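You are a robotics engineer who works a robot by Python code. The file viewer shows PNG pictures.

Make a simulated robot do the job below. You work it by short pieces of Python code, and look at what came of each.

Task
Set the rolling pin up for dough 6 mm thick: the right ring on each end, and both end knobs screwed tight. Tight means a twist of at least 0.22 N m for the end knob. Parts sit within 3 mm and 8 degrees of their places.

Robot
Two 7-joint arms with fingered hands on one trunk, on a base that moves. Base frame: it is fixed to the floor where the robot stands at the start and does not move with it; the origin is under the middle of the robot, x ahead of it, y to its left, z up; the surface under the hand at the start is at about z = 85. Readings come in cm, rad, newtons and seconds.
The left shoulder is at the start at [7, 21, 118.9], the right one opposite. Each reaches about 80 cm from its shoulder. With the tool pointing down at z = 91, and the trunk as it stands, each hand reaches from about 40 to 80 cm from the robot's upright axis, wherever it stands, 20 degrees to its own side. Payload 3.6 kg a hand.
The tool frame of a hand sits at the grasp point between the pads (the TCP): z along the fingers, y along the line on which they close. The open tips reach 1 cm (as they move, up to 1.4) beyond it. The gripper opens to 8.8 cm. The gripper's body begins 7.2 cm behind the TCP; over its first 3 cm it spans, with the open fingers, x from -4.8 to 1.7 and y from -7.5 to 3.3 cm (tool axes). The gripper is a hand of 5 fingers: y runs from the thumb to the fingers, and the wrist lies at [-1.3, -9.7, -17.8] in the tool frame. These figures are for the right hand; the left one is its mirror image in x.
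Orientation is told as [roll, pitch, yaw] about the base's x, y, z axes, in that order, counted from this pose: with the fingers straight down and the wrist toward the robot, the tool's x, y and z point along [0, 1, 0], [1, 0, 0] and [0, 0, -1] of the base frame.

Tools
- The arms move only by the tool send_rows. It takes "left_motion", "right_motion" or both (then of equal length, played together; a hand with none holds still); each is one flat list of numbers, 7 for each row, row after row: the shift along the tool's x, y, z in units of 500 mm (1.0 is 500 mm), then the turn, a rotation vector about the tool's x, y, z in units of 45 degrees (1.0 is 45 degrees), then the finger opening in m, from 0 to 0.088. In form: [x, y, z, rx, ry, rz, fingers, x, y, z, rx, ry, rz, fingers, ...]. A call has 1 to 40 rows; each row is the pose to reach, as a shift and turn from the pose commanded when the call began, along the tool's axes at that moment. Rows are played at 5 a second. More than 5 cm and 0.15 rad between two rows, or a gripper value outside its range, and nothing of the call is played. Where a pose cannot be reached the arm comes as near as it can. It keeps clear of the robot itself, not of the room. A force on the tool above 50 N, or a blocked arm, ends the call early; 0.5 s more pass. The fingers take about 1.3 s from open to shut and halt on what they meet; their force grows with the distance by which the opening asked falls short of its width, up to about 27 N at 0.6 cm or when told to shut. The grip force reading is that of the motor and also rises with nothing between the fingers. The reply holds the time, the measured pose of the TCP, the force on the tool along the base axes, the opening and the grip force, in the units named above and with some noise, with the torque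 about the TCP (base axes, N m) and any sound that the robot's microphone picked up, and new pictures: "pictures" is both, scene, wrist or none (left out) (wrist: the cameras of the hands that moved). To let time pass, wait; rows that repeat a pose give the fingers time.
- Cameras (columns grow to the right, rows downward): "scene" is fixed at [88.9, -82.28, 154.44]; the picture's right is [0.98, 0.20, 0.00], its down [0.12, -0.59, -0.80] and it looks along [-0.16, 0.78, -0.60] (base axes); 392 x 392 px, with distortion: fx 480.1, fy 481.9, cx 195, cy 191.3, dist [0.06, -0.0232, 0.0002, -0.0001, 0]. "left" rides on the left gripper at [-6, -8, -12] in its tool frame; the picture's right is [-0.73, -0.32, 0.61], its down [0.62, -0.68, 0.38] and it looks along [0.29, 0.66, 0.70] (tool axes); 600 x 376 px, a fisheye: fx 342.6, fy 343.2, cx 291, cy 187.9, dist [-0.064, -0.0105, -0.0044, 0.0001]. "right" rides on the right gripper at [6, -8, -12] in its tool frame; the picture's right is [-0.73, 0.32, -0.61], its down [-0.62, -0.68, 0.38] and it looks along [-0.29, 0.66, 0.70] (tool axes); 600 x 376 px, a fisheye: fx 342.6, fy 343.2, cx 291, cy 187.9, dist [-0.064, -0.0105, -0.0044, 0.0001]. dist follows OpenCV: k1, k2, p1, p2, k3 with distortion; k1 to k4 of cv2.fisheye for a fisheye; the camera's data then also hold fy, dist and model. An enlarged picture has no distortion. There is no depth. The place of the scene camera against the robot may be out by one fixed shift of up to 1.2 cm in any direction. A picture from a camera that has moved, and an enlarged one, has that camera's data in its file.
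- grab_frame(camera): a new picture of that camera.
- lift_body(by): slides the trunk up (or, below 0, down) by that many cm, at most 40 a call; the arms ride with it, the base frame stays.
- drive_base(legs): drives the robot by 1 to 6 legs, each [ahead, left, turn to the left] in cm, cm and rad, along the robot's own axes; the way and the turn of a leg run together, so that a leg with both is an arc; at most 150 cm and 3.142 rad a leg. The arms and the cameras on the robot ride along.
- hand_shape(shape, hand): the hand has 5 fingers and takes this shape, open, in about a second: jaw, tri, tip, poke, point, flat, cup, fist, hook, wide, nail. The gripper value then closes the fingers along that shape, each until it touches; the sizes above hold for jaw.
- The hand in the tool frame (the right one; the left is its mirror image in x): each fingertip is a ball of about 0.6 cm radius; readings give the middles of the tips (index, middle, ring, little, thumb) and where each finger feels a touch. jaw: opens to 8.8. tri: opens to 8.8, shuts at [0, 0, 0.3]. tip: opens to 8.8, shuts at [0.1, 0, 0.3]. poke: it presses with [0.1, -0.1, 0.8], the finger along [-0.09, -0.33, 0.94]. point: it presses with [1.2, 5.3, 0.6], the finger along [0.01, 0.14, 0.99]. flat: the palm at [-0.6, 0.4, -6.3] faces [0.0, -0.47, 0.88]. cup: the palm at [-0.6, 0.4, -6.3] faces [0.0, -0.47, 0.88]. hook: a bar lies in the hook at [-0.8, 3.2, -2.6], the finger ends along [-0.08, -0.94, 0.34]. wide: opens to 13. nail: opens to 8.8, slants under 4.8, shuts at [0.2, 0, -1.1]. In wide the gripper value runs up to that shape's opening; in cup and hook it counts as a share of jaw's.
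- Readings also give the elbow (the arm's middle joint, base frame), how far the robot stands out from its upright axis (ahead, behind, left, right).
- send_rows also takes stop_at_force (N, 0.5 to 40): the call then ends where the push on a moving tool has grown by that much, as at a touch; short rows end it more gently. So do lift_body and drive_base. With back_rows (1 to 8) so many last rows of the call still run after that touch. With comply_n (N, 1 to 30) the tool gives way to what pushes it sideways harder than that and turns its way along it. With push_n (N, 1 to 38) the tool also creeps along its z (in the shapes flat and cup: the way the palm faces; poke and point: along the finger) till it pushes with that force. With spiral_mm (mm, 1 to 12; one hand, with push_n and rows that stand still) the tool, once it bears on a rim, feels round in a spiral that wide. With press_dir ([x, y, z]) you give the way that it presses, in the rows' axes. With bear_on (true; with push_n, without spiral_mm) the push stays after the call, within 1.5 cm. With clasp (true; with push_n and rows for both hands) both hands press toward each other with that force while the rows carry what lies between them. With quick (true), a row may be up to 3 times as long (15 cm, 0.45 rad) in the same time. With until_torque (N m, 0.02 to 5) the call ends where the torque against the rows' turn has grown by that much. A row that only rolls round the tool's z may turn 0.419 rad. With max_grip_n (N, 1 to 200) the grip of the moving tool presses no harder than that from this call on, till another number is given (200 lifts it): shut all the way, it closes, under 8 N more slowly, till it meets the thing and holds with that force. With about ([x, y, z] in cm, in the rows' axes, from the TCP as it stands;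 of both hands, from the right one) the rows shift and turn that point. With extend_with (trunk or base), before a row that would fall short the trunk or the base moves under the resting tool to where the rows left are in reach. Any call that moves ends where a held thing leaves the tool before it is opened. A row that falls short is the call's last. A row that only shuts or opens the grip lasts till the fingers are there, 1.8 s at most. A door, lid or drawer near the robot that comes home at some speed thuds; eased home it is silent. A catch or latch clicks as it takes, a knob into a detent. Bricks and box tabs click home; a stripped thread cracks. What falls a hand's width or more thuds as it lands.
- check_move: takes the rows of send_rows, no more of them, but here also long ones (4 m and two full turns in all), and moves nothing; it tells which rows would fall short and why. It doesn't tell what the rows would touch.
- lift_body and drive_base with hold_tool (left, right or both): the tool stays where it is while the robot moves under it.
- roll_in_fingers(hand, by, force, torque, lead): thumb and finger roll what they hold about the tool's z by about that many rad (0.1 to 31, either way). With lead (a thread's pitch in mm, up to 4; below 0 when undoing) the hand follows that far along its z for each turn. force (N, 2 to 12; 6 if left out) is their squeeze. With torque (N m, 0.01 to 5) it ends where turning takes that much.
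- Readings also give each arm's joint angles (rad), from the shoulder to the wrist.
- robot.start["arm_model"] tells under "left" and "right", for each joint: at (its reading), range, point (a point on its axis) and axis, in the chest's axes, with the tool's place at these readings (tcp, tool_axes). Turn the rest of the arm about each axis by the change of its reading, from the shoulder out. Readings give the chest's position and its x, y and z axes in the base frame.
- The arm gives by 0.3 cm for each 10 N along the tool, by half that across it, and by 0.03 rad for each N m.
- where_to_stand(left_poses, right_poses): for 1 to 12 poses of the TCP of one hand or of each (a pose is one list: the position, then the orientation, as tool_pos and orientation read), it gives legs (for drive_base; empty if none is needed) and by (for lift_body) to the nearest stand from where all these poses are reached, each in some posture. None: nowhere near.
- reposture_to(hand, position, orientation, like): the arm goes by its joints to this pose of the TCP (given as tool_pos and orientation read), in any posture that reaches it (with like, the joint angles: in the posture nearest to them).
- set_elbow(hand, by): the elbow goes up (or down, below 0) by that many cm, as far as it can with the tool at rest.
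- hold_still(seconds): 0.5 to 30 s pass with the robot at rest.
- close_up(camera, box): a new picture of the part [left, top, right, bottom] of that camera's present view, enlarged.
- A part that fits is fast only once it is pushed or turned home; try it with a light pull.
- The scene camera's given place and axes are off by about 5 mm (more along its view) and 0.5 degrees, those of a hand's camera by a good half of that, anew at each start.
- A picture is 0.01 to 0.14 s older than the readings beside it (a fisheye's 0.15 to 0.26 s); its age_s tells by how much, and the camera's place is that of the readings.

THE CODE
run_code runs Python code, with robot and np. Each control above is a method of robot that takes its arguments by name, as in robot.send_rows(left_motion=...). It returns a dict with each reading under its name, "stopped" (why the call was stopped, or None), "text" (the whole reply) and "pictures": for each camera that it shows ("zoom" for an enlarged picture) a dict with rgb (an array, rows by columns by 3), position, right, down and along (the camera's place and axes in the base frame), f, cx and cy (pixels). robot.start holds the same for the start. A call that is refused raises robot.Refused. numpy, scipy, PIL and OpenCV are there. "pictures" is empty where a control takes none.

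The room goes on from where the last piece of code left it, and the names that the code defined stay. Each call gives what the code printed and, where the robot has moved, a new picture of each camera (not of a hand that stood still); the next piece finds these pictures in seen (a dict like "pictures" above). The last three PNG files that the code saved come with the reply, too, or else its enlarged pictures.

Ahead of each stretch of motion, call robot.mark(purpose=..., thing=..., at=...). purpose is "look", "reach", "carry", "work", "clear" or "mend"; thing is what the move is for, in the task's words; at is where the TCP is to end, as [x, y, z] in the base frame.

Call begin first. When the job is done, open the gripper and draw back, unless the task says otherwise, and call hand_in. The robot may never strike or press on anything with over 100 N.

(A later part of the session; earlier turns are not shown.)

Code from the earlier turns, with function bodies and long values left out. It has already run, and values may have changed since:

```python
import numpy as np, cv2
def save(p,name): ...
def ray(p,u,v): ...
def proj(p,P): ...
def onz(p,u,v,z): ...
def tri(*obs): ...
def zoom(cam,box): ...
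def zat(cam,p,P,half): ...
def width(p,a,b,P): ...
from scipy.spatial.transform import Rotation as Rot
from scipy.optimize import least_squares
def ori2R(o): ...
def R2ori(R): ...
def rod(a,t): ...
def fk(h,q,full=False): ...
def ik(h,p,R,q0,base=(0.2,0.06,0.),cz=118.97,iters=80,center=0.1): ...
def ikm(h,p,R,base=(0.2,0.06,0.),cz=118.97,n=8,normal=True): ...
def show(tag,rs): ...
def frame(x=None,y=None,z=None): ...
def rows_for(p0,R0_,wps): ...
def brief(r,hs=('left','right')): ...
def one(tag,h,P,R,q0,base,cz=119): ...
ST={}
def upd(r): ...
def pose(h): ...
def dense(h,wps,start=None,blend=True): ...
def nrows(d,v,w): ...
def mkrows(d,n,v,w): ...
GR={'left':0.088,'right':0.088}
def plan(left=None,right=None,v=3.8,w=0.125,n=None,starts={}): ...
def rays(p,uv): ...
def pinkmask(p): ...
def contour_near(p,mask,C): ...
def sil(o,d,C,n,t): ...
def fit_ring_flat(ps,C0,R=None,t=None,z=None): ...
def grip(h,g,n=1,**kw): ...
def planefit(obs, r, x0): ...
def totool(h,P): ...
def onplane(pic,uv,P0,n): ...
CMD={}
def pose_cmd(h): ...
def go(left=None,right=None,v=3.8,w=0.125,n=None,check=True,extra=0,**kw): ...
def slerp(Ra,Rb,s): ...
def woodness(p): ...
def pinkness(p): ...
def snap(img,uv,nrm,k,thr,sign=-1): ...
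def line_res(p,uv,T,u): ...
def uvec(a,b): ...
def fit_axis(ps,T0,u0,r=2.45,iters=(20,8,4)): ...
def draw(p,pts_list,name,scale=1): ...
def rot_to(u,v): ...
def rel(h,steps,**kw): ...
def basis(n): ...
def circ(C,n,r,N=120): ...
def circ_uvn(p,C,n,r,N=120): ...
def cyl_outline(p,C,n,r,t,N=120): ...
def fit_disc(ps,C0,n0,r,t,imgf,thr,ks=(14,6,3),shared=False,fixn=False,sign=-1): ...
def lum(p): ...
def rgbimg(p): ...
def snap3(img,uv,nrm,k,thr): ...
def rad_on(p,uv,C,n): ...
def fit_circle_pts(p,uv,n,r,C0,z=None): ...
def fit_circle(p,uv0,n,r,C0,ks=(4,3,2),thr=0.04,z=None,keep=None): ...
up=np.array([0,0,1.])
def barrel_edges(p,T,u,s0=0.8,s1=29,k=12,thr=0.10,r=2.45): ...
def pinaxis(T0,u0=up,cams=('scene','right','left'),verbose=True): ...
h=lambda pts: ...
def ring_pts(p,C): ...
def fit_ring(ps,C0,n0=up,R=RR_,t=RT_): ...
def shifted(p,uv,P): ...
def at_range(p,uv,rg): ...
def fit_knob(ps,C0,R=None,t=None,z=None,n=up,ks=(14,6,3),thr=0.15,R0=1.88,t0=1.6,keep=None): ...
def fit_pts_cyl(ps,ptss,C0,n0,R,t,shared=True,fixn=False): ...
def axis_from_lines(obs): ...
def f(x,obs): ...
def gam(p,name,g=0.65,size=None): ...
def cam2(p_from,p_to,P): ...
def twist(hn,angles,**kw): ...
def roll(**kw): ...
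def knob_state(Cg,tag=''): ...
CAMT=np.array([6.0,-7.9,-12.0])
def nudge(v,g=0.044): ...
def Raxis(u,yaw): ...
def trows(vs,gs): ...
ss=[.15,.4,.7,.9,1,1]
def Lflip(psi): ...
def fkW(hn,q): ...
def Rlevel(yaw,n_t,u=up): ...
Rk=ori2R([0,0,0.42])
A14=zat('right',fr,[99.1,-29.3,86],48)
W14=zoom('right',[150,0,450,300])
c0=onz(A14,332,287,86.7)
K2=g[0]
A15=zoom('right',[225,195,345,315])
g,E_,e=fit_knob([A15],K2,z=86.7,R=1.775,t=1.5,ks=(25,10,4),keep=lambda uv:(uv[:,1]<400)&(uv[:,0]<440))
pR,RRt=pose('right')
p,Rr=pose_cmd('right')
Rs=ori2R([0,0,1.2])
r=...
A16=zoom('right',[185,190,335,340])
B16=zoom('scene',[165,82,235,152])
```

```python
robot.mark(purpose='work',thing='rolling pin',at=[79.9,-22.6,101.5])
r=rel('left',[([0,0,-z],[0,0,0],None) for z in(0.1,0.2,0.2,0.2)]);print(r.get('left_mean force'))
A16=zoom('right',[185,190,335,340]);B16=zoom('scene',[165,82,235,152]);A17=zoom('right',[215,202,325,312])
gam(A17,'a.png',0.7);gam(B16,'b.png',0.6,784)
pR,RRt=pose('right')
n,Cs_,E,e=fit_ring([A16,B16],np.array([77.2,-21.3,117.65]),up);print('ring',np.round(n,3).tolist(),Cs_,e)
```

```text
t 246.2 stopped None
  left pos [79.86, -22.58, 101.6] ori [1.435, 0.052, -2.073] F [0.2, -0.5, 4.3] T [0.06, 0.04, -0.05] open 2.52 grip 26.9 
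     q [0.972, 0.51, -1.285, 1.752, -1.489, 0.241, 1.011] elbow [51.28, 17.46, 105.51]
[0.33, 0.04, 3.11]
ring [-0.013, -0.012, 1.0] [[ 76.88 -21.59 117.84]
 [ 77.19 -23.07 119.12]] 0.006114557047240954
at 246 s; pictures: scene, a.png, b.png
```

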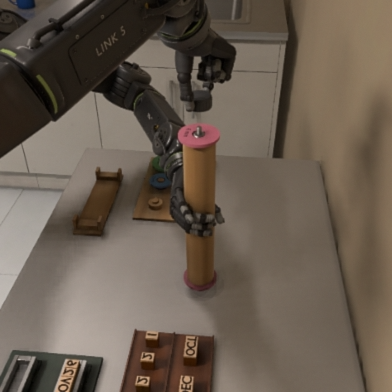

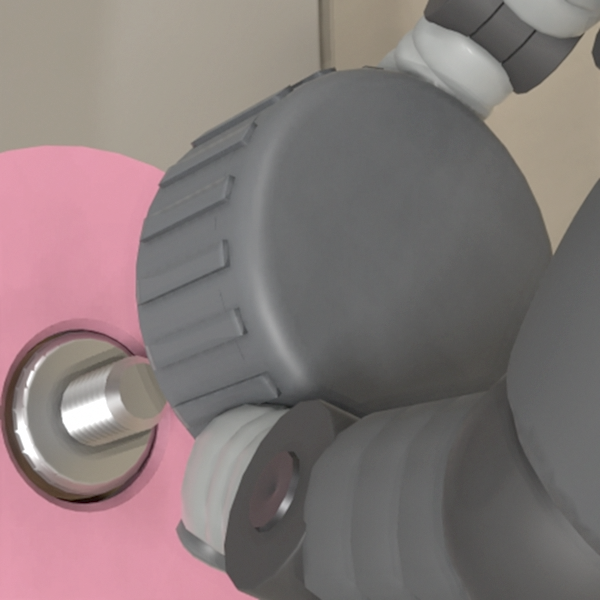

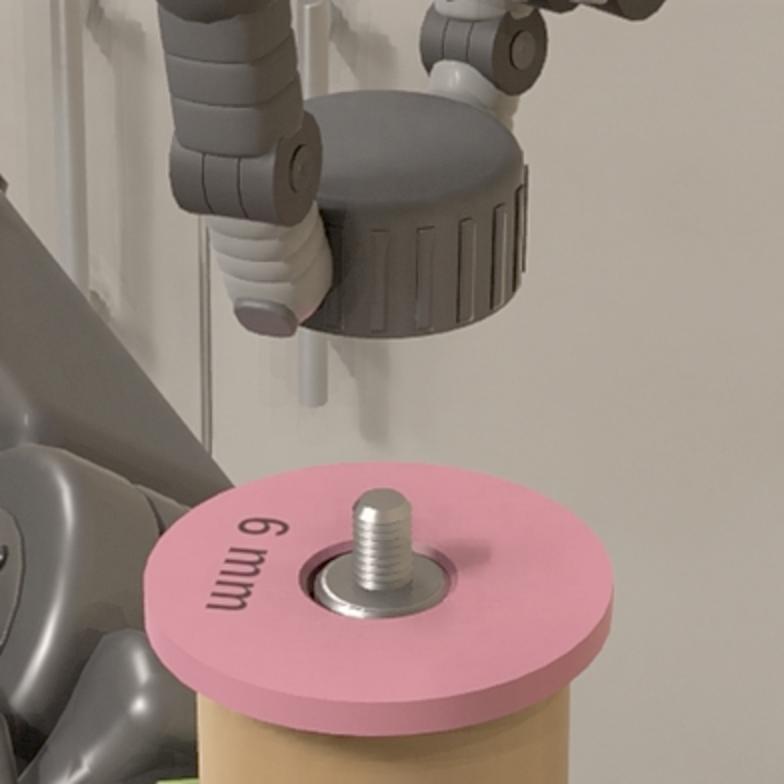

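```python
Cring=cam2(A16,A17,Cs_[0]);Bs=shifted(B16,proj(B16,Cs_[1])[0],Cring)
tip,e=tri((A17,143,391),(Bs,*h([381,498])));print('tip',tip,e,tip-Cring)
sB=[(h(a),h(b)) for a,b in[((418,229),(417,329)),((459,221),(458,320)),((497,207),(494,306)),((527,166),(524,270)),((388,232),(387,330))]]
sA=[((272,398),(240,406)),((268,375),(175,406)),((243,334),(156,369)),((227,265),(141,303)),((228,201),(143,241)),((290,87),(194,142)),((250,141),(162,185))]
nk,res=axis_from_lines([(Bs,sB),(A17,sA[1:])]);print('knob axis',np.round(nk,3).tolist(),res)
eB=h([(300,324),(340,334),(390,338),(440,333),(485,317),(515,294)])
eA=[(136,280),(140,240),(150,207),(141,330),(160,385),(192,437)]
for fixR in(None,1.8):
    f=lambda x:np.concatenate([rad_on(p,e,x[:3],nk)-(fixR or x[3]) for p,e in[(Bs,eB),(A17,eA)]])
    s=least_squares(f,[76.8,-21.2,122.2,1.8]);print(s.x,np.abs(s.fun).max(),'tip-bottom',tip-s.x[:3],'tool',RRt.T@(s.x[:3]-(np.array(A17['position'])-RRt@CAMT)))
Kb=s.x[:3]
o,ps=pinaxis(np.array([76.9,-21.6,117.3]),cams=('left',))
nb,Cb,E,e=fit_ring([ps['left']],np.array([77.1,-21,87.1]));print('bottom ring',nb,Cb,'lean',(Cring-Cb[0])/30.5)
draw(A17,[proj(A17,circ(Kb,nk,1.8,60)),proj(A17,circ(Kb+1.55*nk,nk,1.8,60))],'a.png');draw(Bs,[proj(Bs,circ(Kb,nk,1.8,60)),proj(Bs,circ(Kb+1.55*nk,nk,1.8,60))],'b.png',2)
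```

```text
tip [ 76.92 -21.57 119.03] [0.02, 0.02] [0.04 0.02 1.19]
knob axis [0.004, -0.006, 1.0] [-0.003, -0.007, 0.007, 0.002, 0.001, 0.006, -0.01, -0.002, 0.007, -0.013, 0.011]
[ 76.84 -21.35 122.3    1.91] 0.05384795985791313 tip-bottom [ 0.08 -0.22 -3.27] tool [-0.1  -0.1   0.93]
[ 76.8  -21.32 122.2    1.8 ] 0.08402847095421562 tip-bottom [ 0.12 -0.25 -3.17] tool [-0.04 -0.08  1.03]
left [76.703, -20.839, -0.018, 0.005] 104 0.0
bottom ring [-0.01  0.    1.  ] [[ 77.15 -20.87  87.21]] lean [-0.01 -0.02  1.  ]
at 246 s; pictures: a.png, b.png
```

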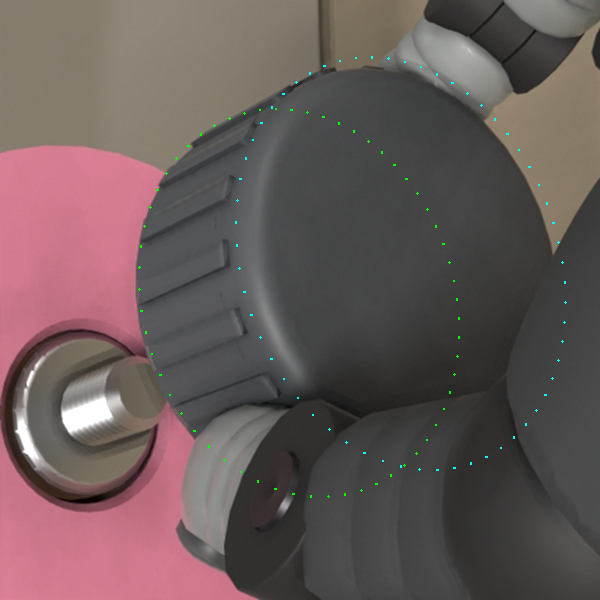

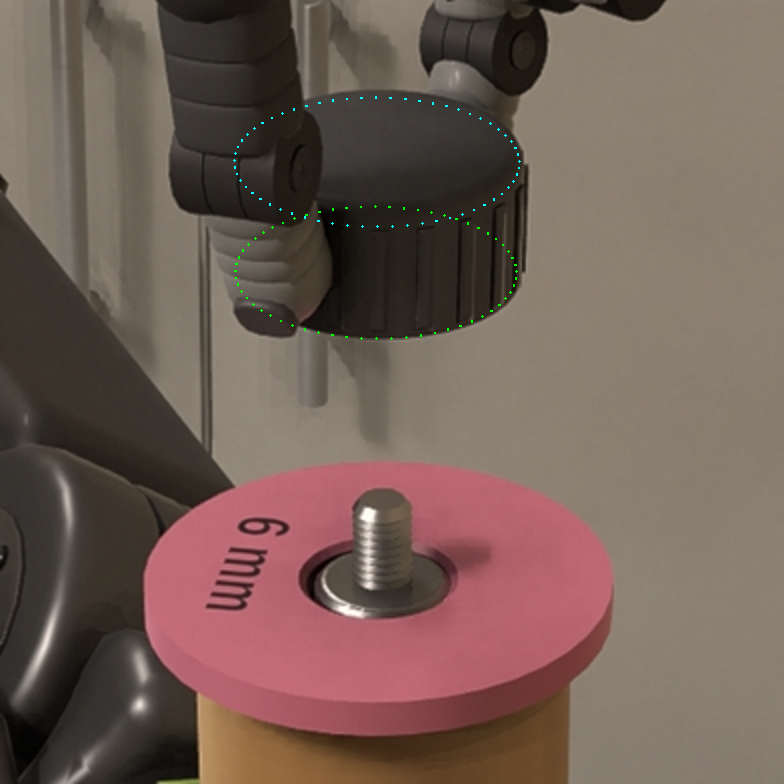

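```python
u=uvec(-0.012,-0.008)
rv=Rot.from_matrix(rot_to(nk,u)).as_rotvec()*0.8
d=np.array([0.06,-0.24,-2.7])
robot.mark(purpose='carry',thing='end knob',at=[76.85,-21.35,119.6])
steps=[(np.r_[d[:2]*sx,d[2]*sz],rv*sx,Kb) for sx,sz in((.25,.1),(.65,.33),(.92,.6),(1,.85),(1,1),(1,1))]
r=rel('right',steps)
A18=zoom('right',[190,195,330,335]);B18=zoom('scene',[172,100,228,156]);gam(A18,'a.png');gam(B18,'b.png',size=784)
n,Cs_,E,e=fit_ring([A18,B18],Cring,u);print(np.round(n,3).tolist(),Cs_,e)
Kb2=cam2(A17,A18,Kb+[0.04,0,0]);v=Kb2-(Cs_[0]+[0.04,0.02,0]);lat=v-u*(v@u);print('knob bottom above ring',v@u,'lateral',lat)
```

```text
t 247.7 stopped None
  right pos [76.86, -21.57, 120.64] ori [-0.014, -0.004, 1.198] F [0.9, 0.0, 0.7] T [0.01, -0.01, -0.02] open 2.82 grip 10.0 
     q [2.005, 0.757, -1.588, 1.723, 1.953, -1.145, -0.063] elbow [59.9, -55.63, 131.14]
[-0.007, -0.015, 1.0] [[ 76.91 -21.63 117.65]
 [ 77.18 -22.81 118.96]] 0.004414441252835299
knob bottom above ring 1.8028189604535887 lateral [ 0.14 -0.21 -0.  ]
at 248 s; pictures: scene, right, a.png, b.png
```

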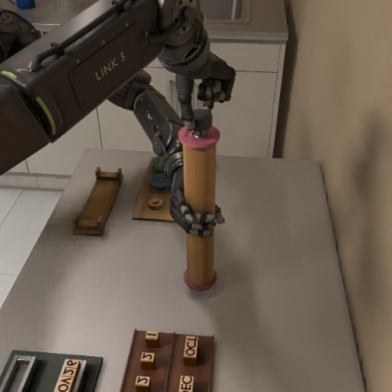

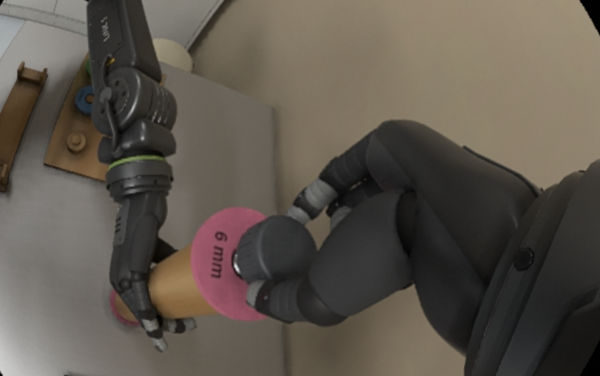

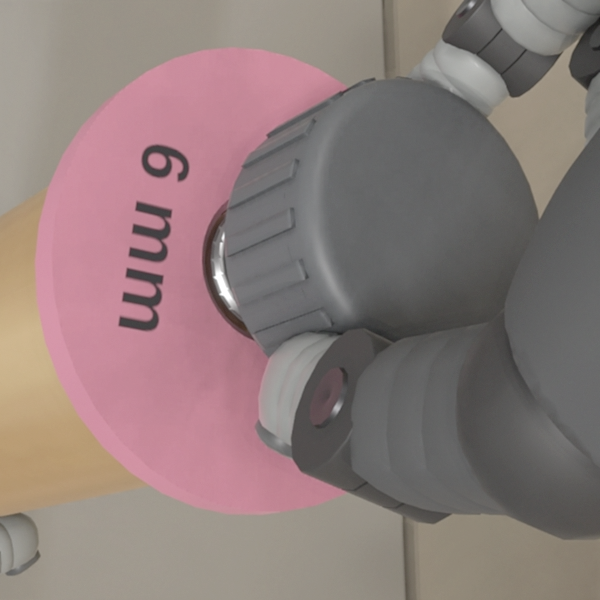

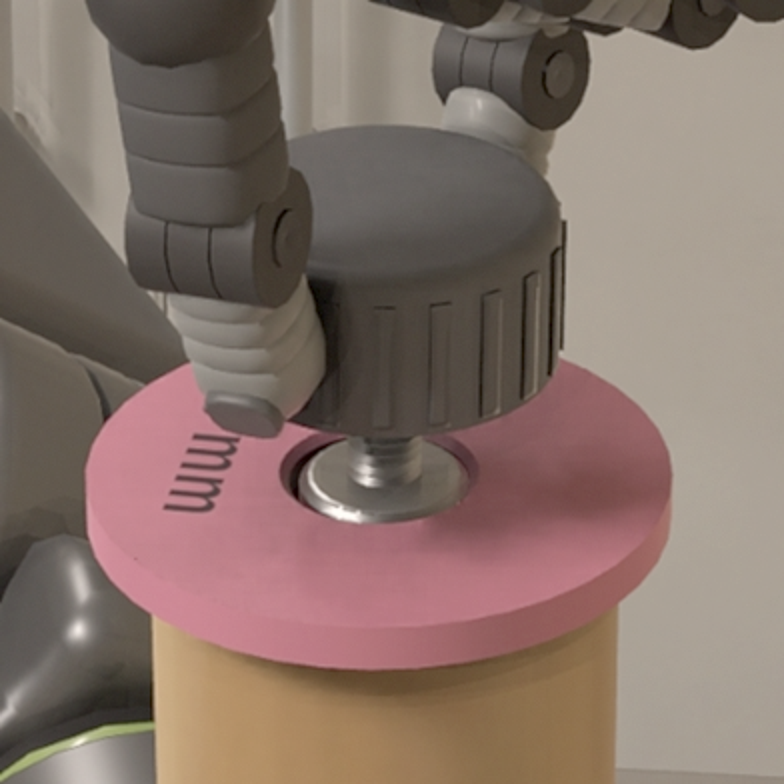

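```python
cor=np.array([-0.05,0.16,0])
steps=[(cor*min(1,i/1.5)-u*0.09*i,[0,0,0],None) for i in range(1,14)]
z0=pose('right')[0][2]
r=rel('right',steps,stop_at_force=2.5)
print('sank',z0-r['right_tool_pos'][2],r['right_touch'])
A18=zoom('right',[190,195,330,335]);B18=zoom('scene',[172,100,228,156]);gam(A18,'a.png');gam(B18,'b.png',size=784)
n,Cs_,E,e=fit_ring([A18,B18],Cring,u)
Kb2=cam2(A17,A18,Kb+[0.04,0,0]);v=Kb2-(Cs_[0]+[0.04,0.02,0]);lat=v-u*(v@u);print('knob bottom above ring',v@u,'lateral',lat)
```

```text
t 250.7 stopped None
  right pos [76.99, -21.37, 119.53] ori [-0.014, -0.004, 1.198] F [-0.5, 0.3, -0.1] T [-0.02, 0.0, 0.0] open 2.7 grip 10.4 
     q [1.986, 0.761, -1.593, 1.744, 1.934, -1.124, -0.054] elbow [59.64, -55.97, 130.52]
sank 1.1099999999999994 [[-0.05, 1.58, 0.33], None, None, None, [0.09, -1.84, 0.27]]
knob bottom above ring 0.6927040029390374 lateral [ 0.07 -0.06  0.  ]
at 251 s; pictures: scene, right, a.png, b.png
```

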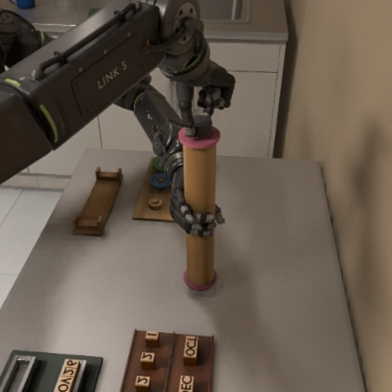

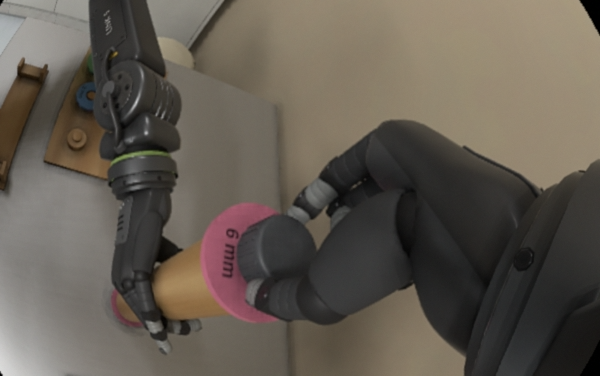

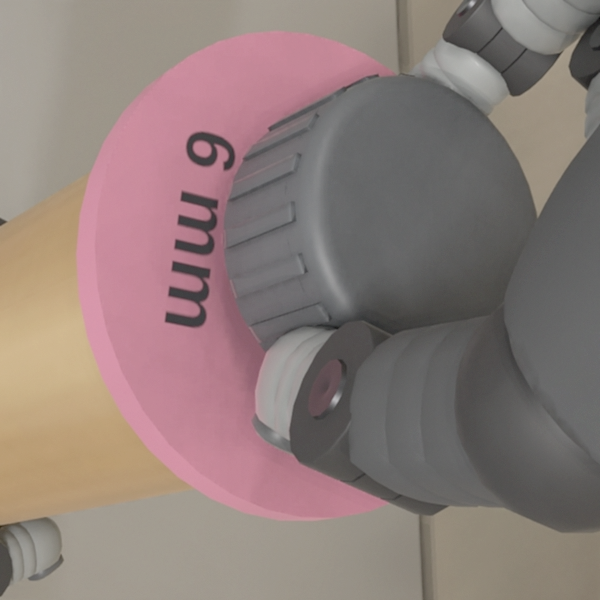

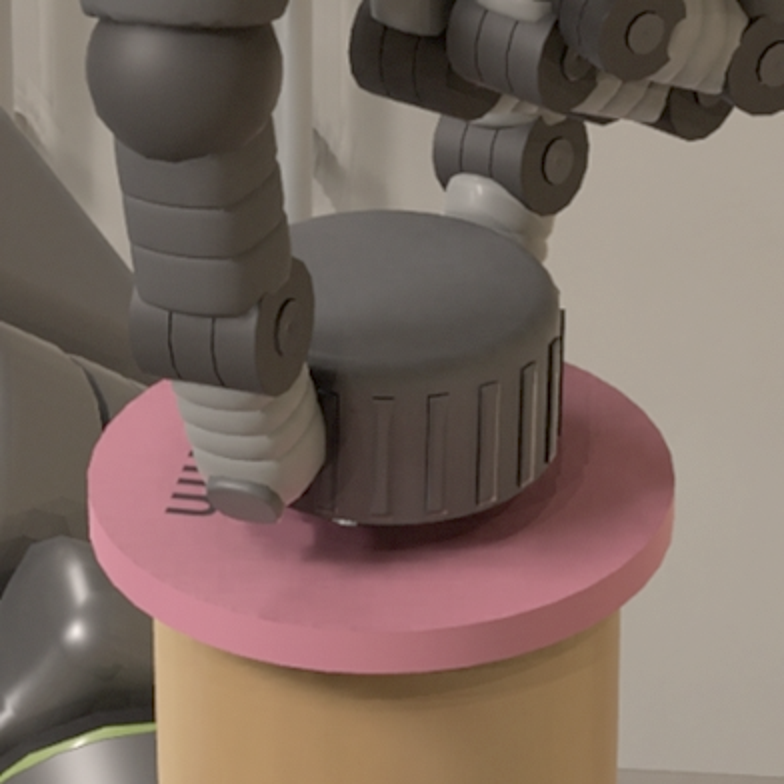

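```python
robot.mark(purpose='work',thing='end knob',at=[76.9,-21.4,118.8])
r=twist('right',[0,0,0]+list(np.arange(1,10)*0.13),push_n=3,until_torque=0.15,about=[0.02,-0.13,0])
n,Cring,A19,B19=knob_state(Cring)
B18=zoom('scene',[172,100,228,156]);gam(A19,'a.png');gam(B18,'b.png',size=784)
```

```text
t 253.7 stopped None
  left pos [79.85, -22.61, 101.61] ori [1.432, 0.053, -2.073] F [0.1, -1.7, 4.1] T [0.04, 0.07, 0.02] open 2.55 grip 27.4 
     q [0.976, 0.508, -1.288, 1.752, -1.496, 0.239, 1.019] elbow [51.12, 17.55, 105.72]
  right pos [77.0, -21.62, 119.26] ori [0.001, -0.018, 0.033] F [0.9, 0.7, 1.8] T [0.02, -0.03, 0.05] open 2.84 grip 9.3 
     q [2.201, 0.595, -1.78, 1.92, 1.45, -1.429, 1.424] elbow [59.48, -51.5, 136.28]
[[0.05, 1.58, 0.29], None, None, None, [0.08, -1.88, 0.18]]
  | right joints allow a turn about the tool's z of: [1.047, -2.094]
 ring n [-0.011, -0.019, 1.0] C [ 76.98 -21.62 117.82] in tool [ 0.01 -0.05  1.47] n in tool [-0.02  0.01 -1.  ] 0.005
at 254 s; pictures: scene, right, a.png, b.png
```

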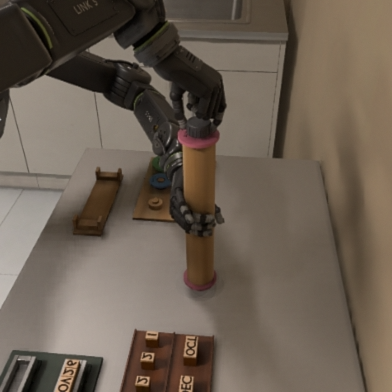

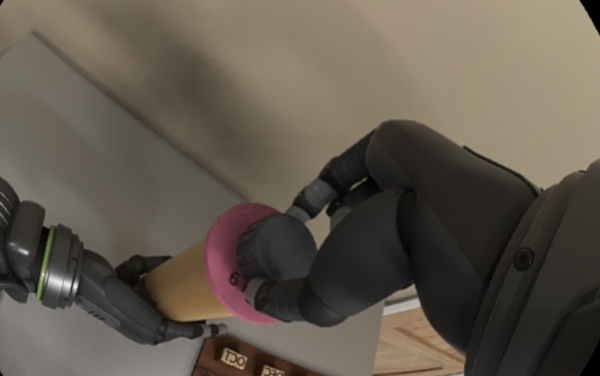

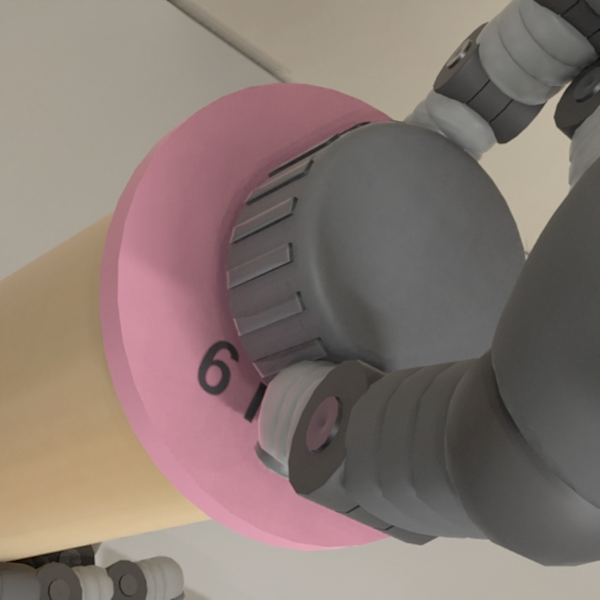

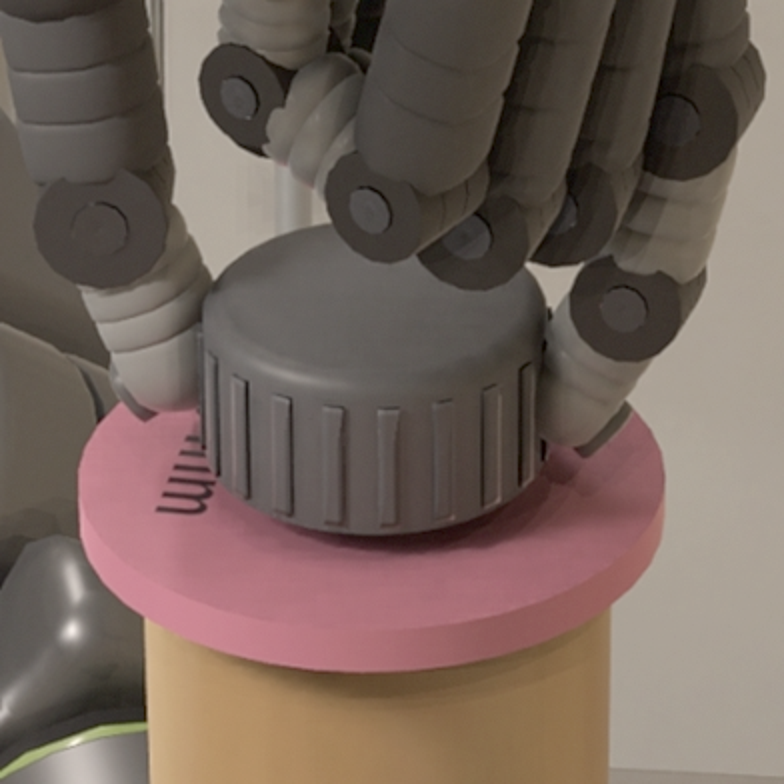

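```python
r=roll(by=9.4,force=6,torque=0.12,lead=1.3)
n,Cring,A19,B19=knob_state(Cring)
B18=zoom('scene',[172,100,228,156]);gam(A19,'a.png');gam(B18,'b.png',size=784)
```

```text
t 285.9 stopped None
  left pos [79.92, -22.56, 101.58] ori [1.433, 0.051, -2.074] F [0.1, -0.5, 2.9] T [-0.03, 0.08, -0.01] open 2.54 grip 26.4 
     q [0.97, 0.508, -1.283, 1.749, -1.484, 0.243, 1.004] elbow [51.19, 17.27, 105.84]
  right pos [76.94, -21.57, 119.11] ori [-0.002, -0.014, 0.026] F [-0.6, -0.1, 0.2] T [-0.01, 0.01, 0.0] open 3.28 grip 0.0 
     q [2.217, 0.592, -1.808, 1.923, 1.457, -1.412, 1.436] elbow [59.08, -51.54, 136.45]
None [[0.92, 2.16, 0.35], [-0.67, -0.23, -4.41], [-2.03, -0.43, -4.99], [-3.11, -0.63, -5.45], [-0.75, -2.42, 0.31]]
  | fingers rolled: 9.407
  | strokes: 16
 ring n [-0.006, -0.008, 1.0] C [ 76.98 -21.46 117.64] in tool [0.28 0.05 1.24] n in tool [-0.01  0.01 -1.  ] 0.004
at 286 s; pictures: scene, right, a.png, b.png
```

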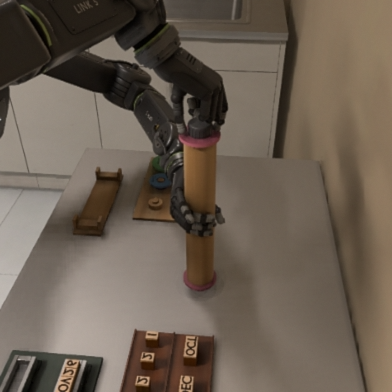

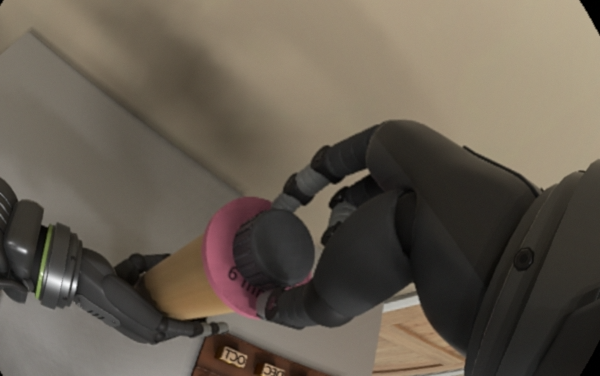

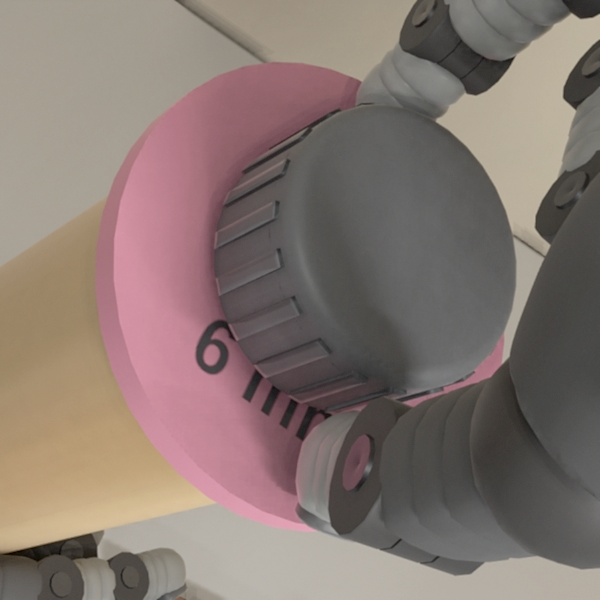

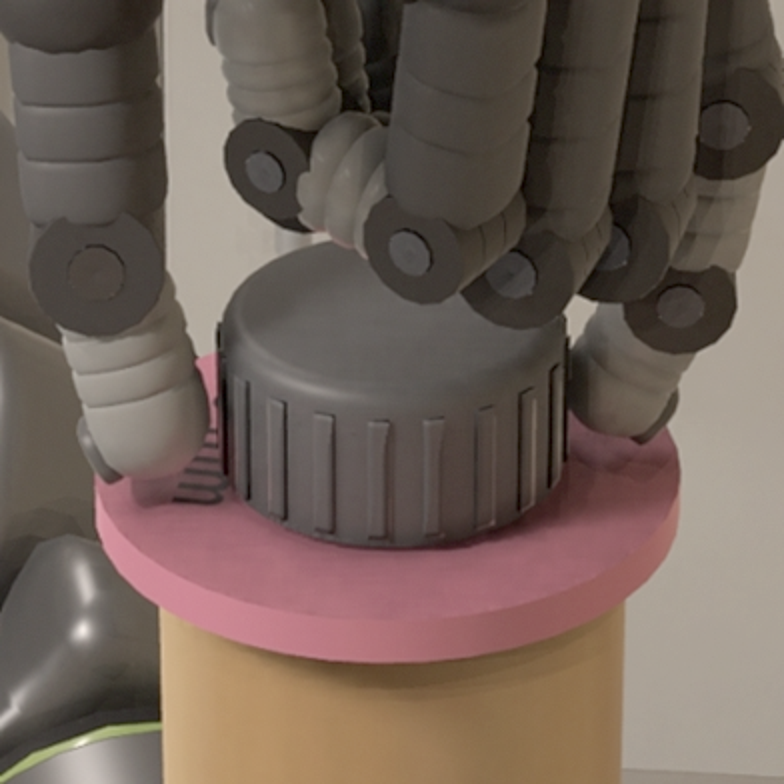

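```python
nudge([0.25,0.08,-0.12])
r=roll(by=10,force=6,torque=0.10,lead=1.3)
n,Cring,A19,B19=knob_state(Cring)
B18=zoom('scene',[172,100,228,156]);gam(A19,'a.png');gam(B18,'b.png',size=784)
```

```text
t 286.9 stopped None
  right pos [77.08, -21.32, 119.19] ori [0.0, -0.014, 0.026] F [-0.4, -1.1, -0.1] T [0.01, -0.03, -0.01] open 4.38 grip 0.1 
     q [2.26, 0.571, -1.861, 1.913, 1.485, -1.372, 1.44] elbow [58.55, -50.85, 137.8]
t 304.3 stopped the twist at the wrist rose to the torque asked for
  left pos [79.9, -22.58, 101.58] ori [1.431, 0.05, -2.075] F [0.0, 0.0, 3.4] T [-0.02, 0.09, 0.01] open 2.5 grip 26.4 
     q [0.97, 0.508, -1.281, 1.749, -1.484, 0.243, 1.004] elbow [51.09, 17.58, 105.78]
  right pos [77.09, -21.18, 119.0] ori [-0.001, -0.017, 0.027] F [-0.4, -1.3, 0.2] T [0.03, -0.02, 0.0] open 4.1 grip 0.1 
     q [2.258, 0.571, -1.861, 1.915, 1.484, -1.37, 1.44] elbow [58.62, -51.07, 137.83]
None [[-0.03, 2.63, 0.31], [-0.77, -0.19, -3.93], [-2.12, -0.44, -4.78], [-3.03, -0.59, -5.28], [0.09, -2.83, 0.18]]
  | fingers rolled: 4.328
  | strokes: 7
  | stopped: the twist at the wrist rose to the torque asked for
 ring n [-0.004, -0.009, 1.0] C [ 76.91 -21.48 117.62] in tool [-0.09 -0.17  1.28] n in tool [-0.01  0.01 -1.  ] 0.005
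at 304 s; pictures: scene, right, a.png, b.png
```

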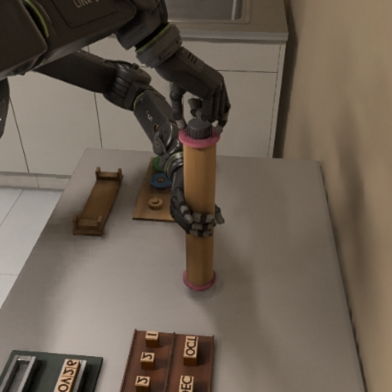

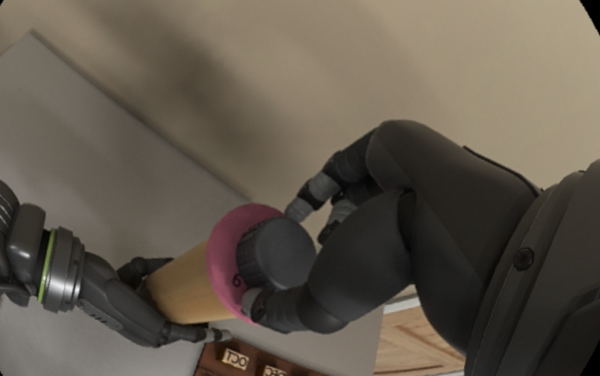

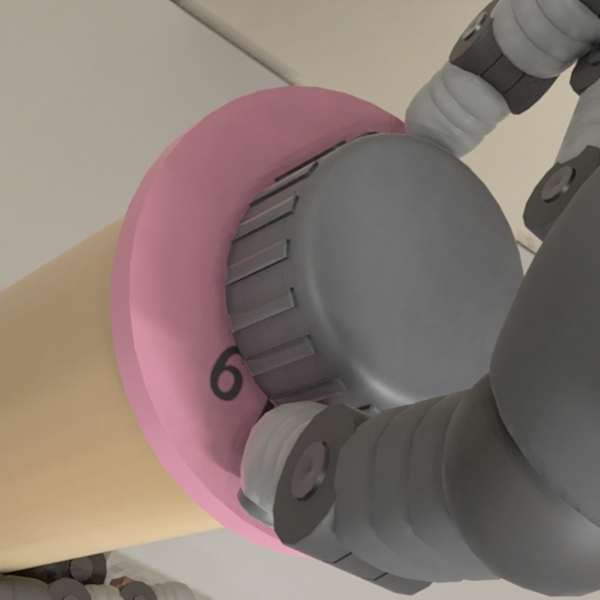

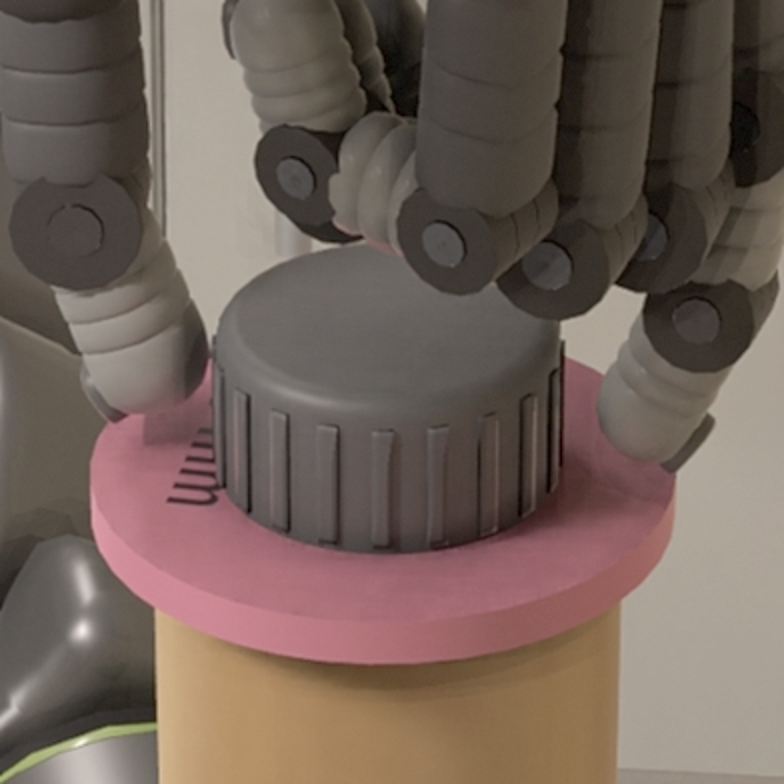

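```python
u=uvec(-0.006,-0.01);Rt=Raxis(u,1.15)
robot.mark(purpose='reach',thing='end knob',at=[float(v) for v in Cring+1.2*u])
CMD['right']=None;GR['right']=0.046
p,Rr=pose('right');pt=np.array(A19['position'])-Rr@CAMT;Cg=Cring+(p-pt)
r=go(right=[(p+[0,0,1.0],Rr,0.06),(Cg+3.6*u,Rt,0.07)],v=1.2,w=0.135,extra=1)
r=upd(robot.hand_shape(shape='tri',hand='right'));GR['right']=0.088
n,Cring,A19,B19=knob_state(Cring)
Rr=ori2R(ST['right_orientation']);ct=Rr.T@(Cring-(np.array(A19['position'])-Rr@CAMT))
v=ct-np.array([-0.03,0.05,1.2]);print(v)
assert np.abs(v[:2]).max()<0.8
r=upd(robot.send_rows(right_motion=trows([v*s for s in ss],[0.08,0.07,0.06,0.052,0.052,0.052])));brief(r,['right']);CMD['right']=None
n,Cring,A19,B19=knob_state(Cring)
```

```text
t 307.0 stopped None
  right pos [76.8, -21.42, 121.29] ori [-0.003, -0.011, 1.155] F [-0.4, -0.8, 0.5] T [0.01, -0.01, 0.02] open 7.09 grip 0.1 
     q [2.114, 0.747, -1.71, 1.723, 2.016, -1.082, -0.04] elbow [58.88, -55.27, 132.98]
 ring n [0.0, -0.009, 1.0] C [ 77.11 -21.45 117.89] in tool [0.07 0.13 3.45] n in tool [-0.01  0.   -1.  ] 0.005
[0.1  0.08 2.25]
t 309.7 stopped None
  right pos [76.71, -21.34, 119.11] ori [-0.003, -0.011, 1.153] F [-0.7, 0.4, 0.8] T [0.0, 0.03, -0.02] open 5.21 grip 0.0 
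     q [2.098, 0.759, -1.749, 1.766, 1.988, -1.026, -0.024] elbow [58.67, -55.69, 132.44]
 ring n [0.0, -0.008, 1.0] C [ 76.97 -21.27 117.71] in tool [-0.13  0.05  1.34] n in tool [-0.01  0.   -1.  ] 0.005
at 310 s; pictures: scene, right, 345_zoom.png, 348_zoom.png, 350_zoom.png
```

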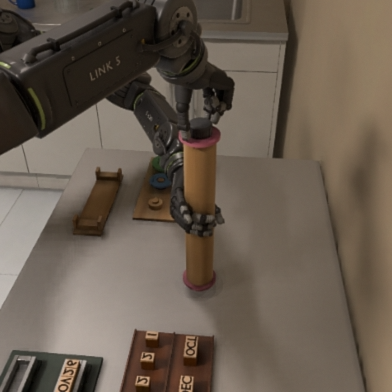

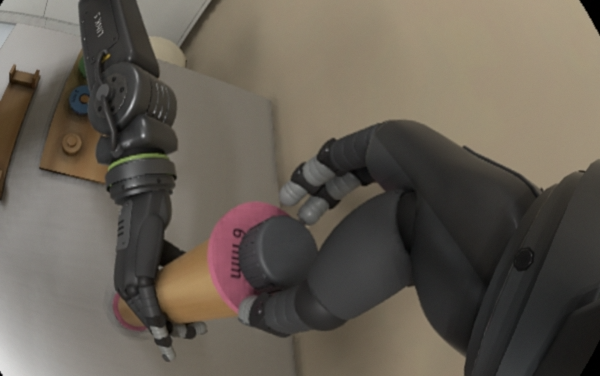

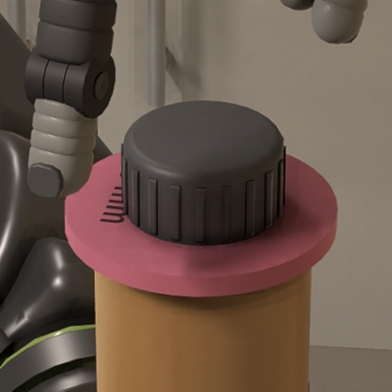

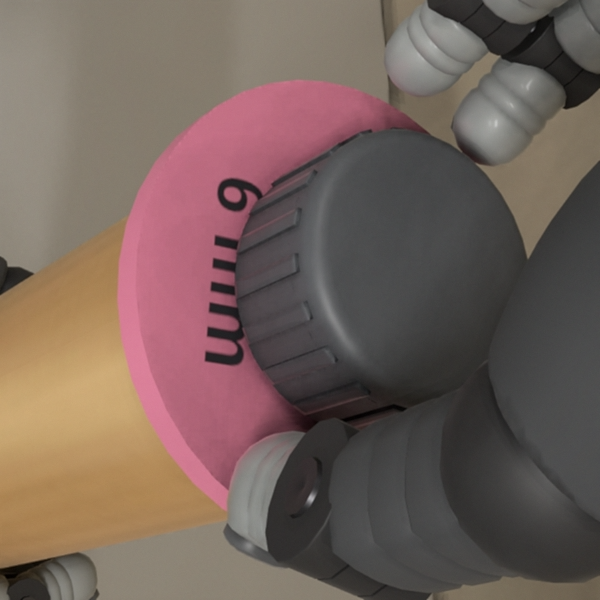

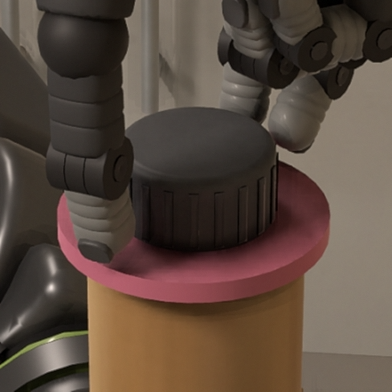

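```python
r=grip('right',0.0,max_grip_n=22)
T=[np.array(t) for t in r['right_touch'] if t is not None];assert len(T)==3
cen=least_squares(lambda c:[np.hypot(*(t[:2]-c))-1.78 for t in T],[0,0]).x;print('knob centre in tool',cen)
A20=zoom('right',[205,202,325,322])
robot.mark(purpose='work',thing='end knob',at=[76.8,-21.3,119.1])
r=twist('right',list(np.arange(1,25)*0.045),until_torque=0.30,about=[float(cen[0]),float(cen[1]),0])
A21=zoom('right',[205,202,325,322]);B21=zoom('scene',[172,100,228,156]);gam(A20,'a.png');gam(A21,'b.png');gam(B21,'c.png',size=784)
```

```text
t 311.4 stopped None
  right pos [76.73, -21.34, 119.08] ori [-0.003, -0.012, 1.153] F [0.4, 0.1, -0.3] T [0.04, 0.0, 0.02] open 2.65 grip 16.2 
     q [2.098, 0.759, -1.749, 1.766, 1.988, -1.026, -0.024] elbow [58.67, -55.69, 132.44]
   tips [[0.76, 1.75, 0.27], [-0.71, 2.04, 0.35], [-2.11, -0.58, -4.86], [-3.08, -0.6, -5.38], [0.13, -2.05, 0.2]]
   left_touch: [[-0.71, 2.59, -3.55], [0.87, 2.73, -3.59], [2.59, 2.49, -4.12], -, [0.04, -2.2, -2.43]]
   right_touch: [[0.58, 1.49, 0.29], [-0.71, 1.53, 0.35], -, -, [-0.02, -1.81, 0.22]]
knob centre in tool [-0.15 -0.11]
t 315.4 stopped stopped in row 11 (right hand): the torque grew by the amount asked; the commanded pose is now the measured one
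  left pos [79.87, -22.76, 101.68] ori [1.428, 0.054, -2.093] F [1.6, 0.4, -3.1] T [-0.05, -0.08, -0.33] open 2.58 grip 27.4 
     q [0.962, 0.503, -1.264, 1.745, -1.445, 0.272, 0.958] elbow [51.16, 17.18, 105.33]
  right pos [77.06, -21.33, 119.1] ori [0.008, -0.013, 0.717] F [-0.4, -0.5, -1.0] T [-0.02, 0.02, 0.27] open 2.24 grip 22.0 
     q [2.243, 0.728, -1.885, 1.887, 1.728, -1.0, 0.607] elbow [57.71, -55.42, 135.42]
[[0.57, 1.38, 0.32], [-0.58, 1.62, 0.24], None, None, [0.11, -1.79, 0.17]]
  | right joints allow a turn about the tool's z of: [1.745, -1.396]
  | stopped in row 11 (right hand): the torque grew by the amount asked; the commanded pose is now the measured one
at 316 s; pictures: scene, right, a.png, b.png, c.png
```

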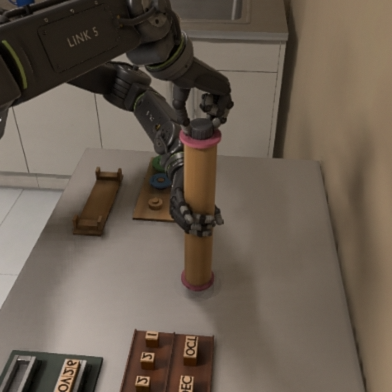

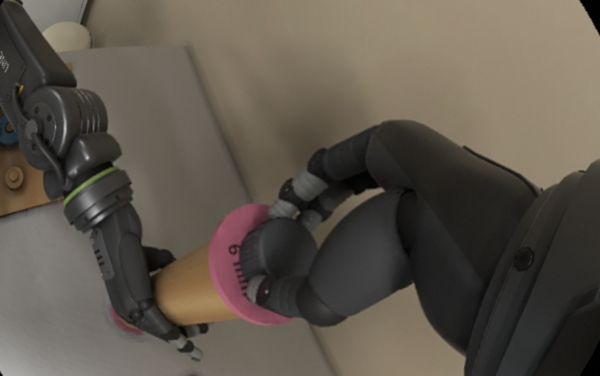

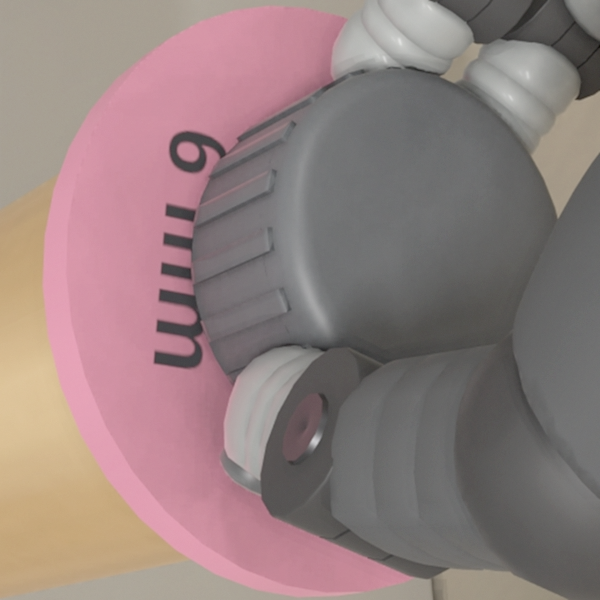

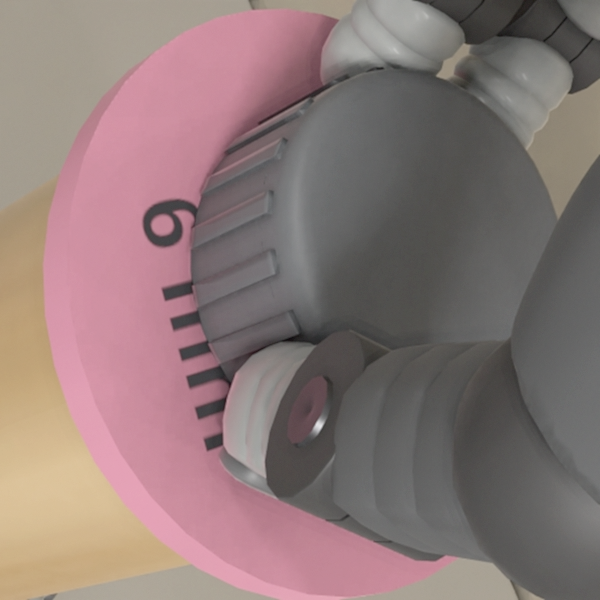

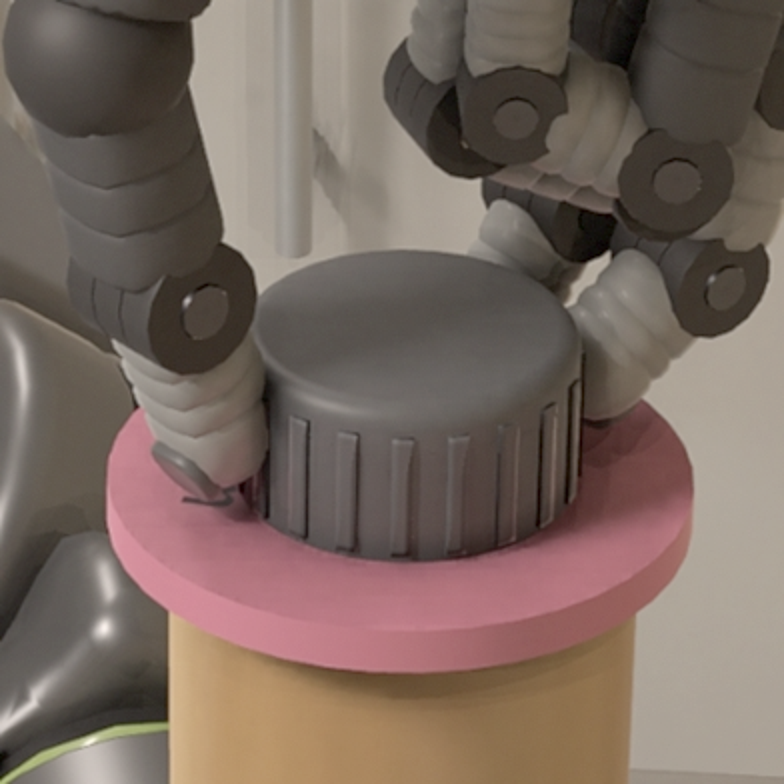

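```python
robot.mark(purpose='clear',thing='end knob',at=[70,-40,120])
r=grip('right',0.06)
p,Rr=pose('right');CMD['right']=None
r=go(right=[(p+[0,0,4.2],Rr,0.07),([74,-32,123],ori2R([0,0,0.6]),0.088),([72,-42,118],ori2R([0,0,0.45]),0.088)],v=3.2)
fr=robot.grab_frame(camera='scene')['pictures']['scene']
E25=zoom('left',[250,0,590,300]);B25=zoom('scene',[172,104,228,160]);C25=zat('scene',fr,[77,-21,102],95)
x,E,e=fit_axis([E25],np.array([77.2,-21.4,117.2]),up,iters=(22,10,4));print(np.round(x,3).tolist(),e,len(E[0]))
nb,Cb,E,e=fit_ring([E25],np.array([77.1,-21,87.1]));print('bottom ring',np.round(nb,3),Cb)
nt,Ct,E,e=fit_ring([B25],np.array([77.2,-21.4,117.7]));print('top ring (scene)',onz(B25,*proj(B25,Ct[0])[0],117.65))
print(ST['left_touch'],ST['left_tool_pos'],ST['left_orientation'])
for b in((6.3,-7.2,0.12),(8,-12,0.13),(10,-14,0.14),(8,-18,0.14),(12,-12,0.14)):
    one(str(b),'left',[49.6,-2,87],ori2R([0.1,0,0.12]),[1.75,0.2,-2.2,2.05,0.77,-1.2,2.18],b,120);one('   hi','left',[49.6,-2,97],ori2R([0.1,0,0.12]),[1.75,0.2,-2.2,2.05,0.77,-1.2,2.18],b,120)
gam(B25,'a.png',size=784);gam(C25,'b.png',0.8,700)
```

```text
t 317.1 stopped None
  right pos [77.01, -21.32, 119.14] ori [0.004, -0.014, 0.708] F [-0.7, -0.3, -0.2] T [0.0, 0.0, 0.03] open 6.14 grip 0.1 
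     q [2.244, 0.726, -1.887, 1.888, 1.724, -1.002, 0.618] elbow [57.44, -55.36, 135.69]
   tips [[0.67, 3.58, 0.33], [-0.7, 3.6, 0.34], [-2.09, -0.52, -4.84], [-3.06, -0.74, -5.3], [0.01, -3.63, 0.29]]
   left_touch: [[-0.69, 2.69, -3.5], [0.82, 2.59, -3.71], [2.66, 2.33, -4.04], -, [-0.01, -2.22, -2.44]]
t 319.6 stopped None
  right pos [71.97, -41.97, 117.96] ori [0.004, 0.0, 0.455] F [0.4, 0.4, 0.2] T [0.06, -0.02, 0.02] open 8.31 grip 0.1 
     q [2.407, 1.386, -1.92, 2.18, 1.662, -1.3, 0.508] elbow [45.59, -68.39, 126.29]
[76.916, -20.942, 0.002, 0.003, 2.45] 0.00089123199781449 112
bottom ring [0.01 0.   1.  ] [[ 76.8  -20.98  87.18]]
top ring (scene) [ 77.03 -20.7  117.65]
[[-0.82, 2.74, -3.52], [0.81, 2.66, -3.76], [2.65, 2.45, -4.12], None, [-0.04, -2.24, -2.38]] [79.86, -22.89, 101.61] [1.43, 0.049, -2.074]
  (6.3, -7.2, 0.12) [ 1.76  0.08 -2.28  1.97  0.85 -1.23  2.15] err 0.0 m 0.18 elb [ 40.73  18.44 123.99]
     hi          [ 2.09  0.1  -2.22  2.09  1.13 -1.15  2.07] err 0.0 m 0.26 elb [ 37.73  18.55 133.72]
  (8, -12, 0.13) [ 1.76  0.23 -2.32  2.11  0.74 -1.25  2.15] err 0.0 m 0.16 elb [ 41.21  18.43 123.97]
     hi          [ 2.1   0.24 -2.27  2.23  1.03 -1.16  2.08] err 0.0 m 0.25 elb [ 38.03  18.47 133.86]
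  (10, -14, 0.14) [ 1.77  0.27 -2.35  2.19  0.68 -1.27  2.19] err 0.0 m 0.14 elb [ 42.4   18.2  124.13]
     hi          [ 2.12  0.29 -2.29  2.32  0.99 -1.17  2.12] err 0.0 m 0.19 elb [ 38.98  18.23 134.21]
  (8, -18, 0.14) [ 1.68  0.5  -2.26  2.17  0.6  -1.27  1.96] err 0.0 m 0.14 elb [ 37.59  20.44 121.24]
     hi          [ 2.05  0.5  -2.28  2.3   0.92 -1.19  1.93] err 0.0 m 0.21 elb [ 35.31  19.94 131.46]
  (12, -12, 0.14) [ 1.81  0.14 -2.38  2.23  0.73 -1.29  2.32] err 0.0 m 0.13 elb [ 45.29  16.4  125.46]
     hi          [ 2.16  0.18 -2.29  2.36  1.03 -1.17  2.23] err 0.0 m 0.16 elb [ 41.31  16.88 135.62]
at 320 s; pictures: scene, right, a.png, b.png
```

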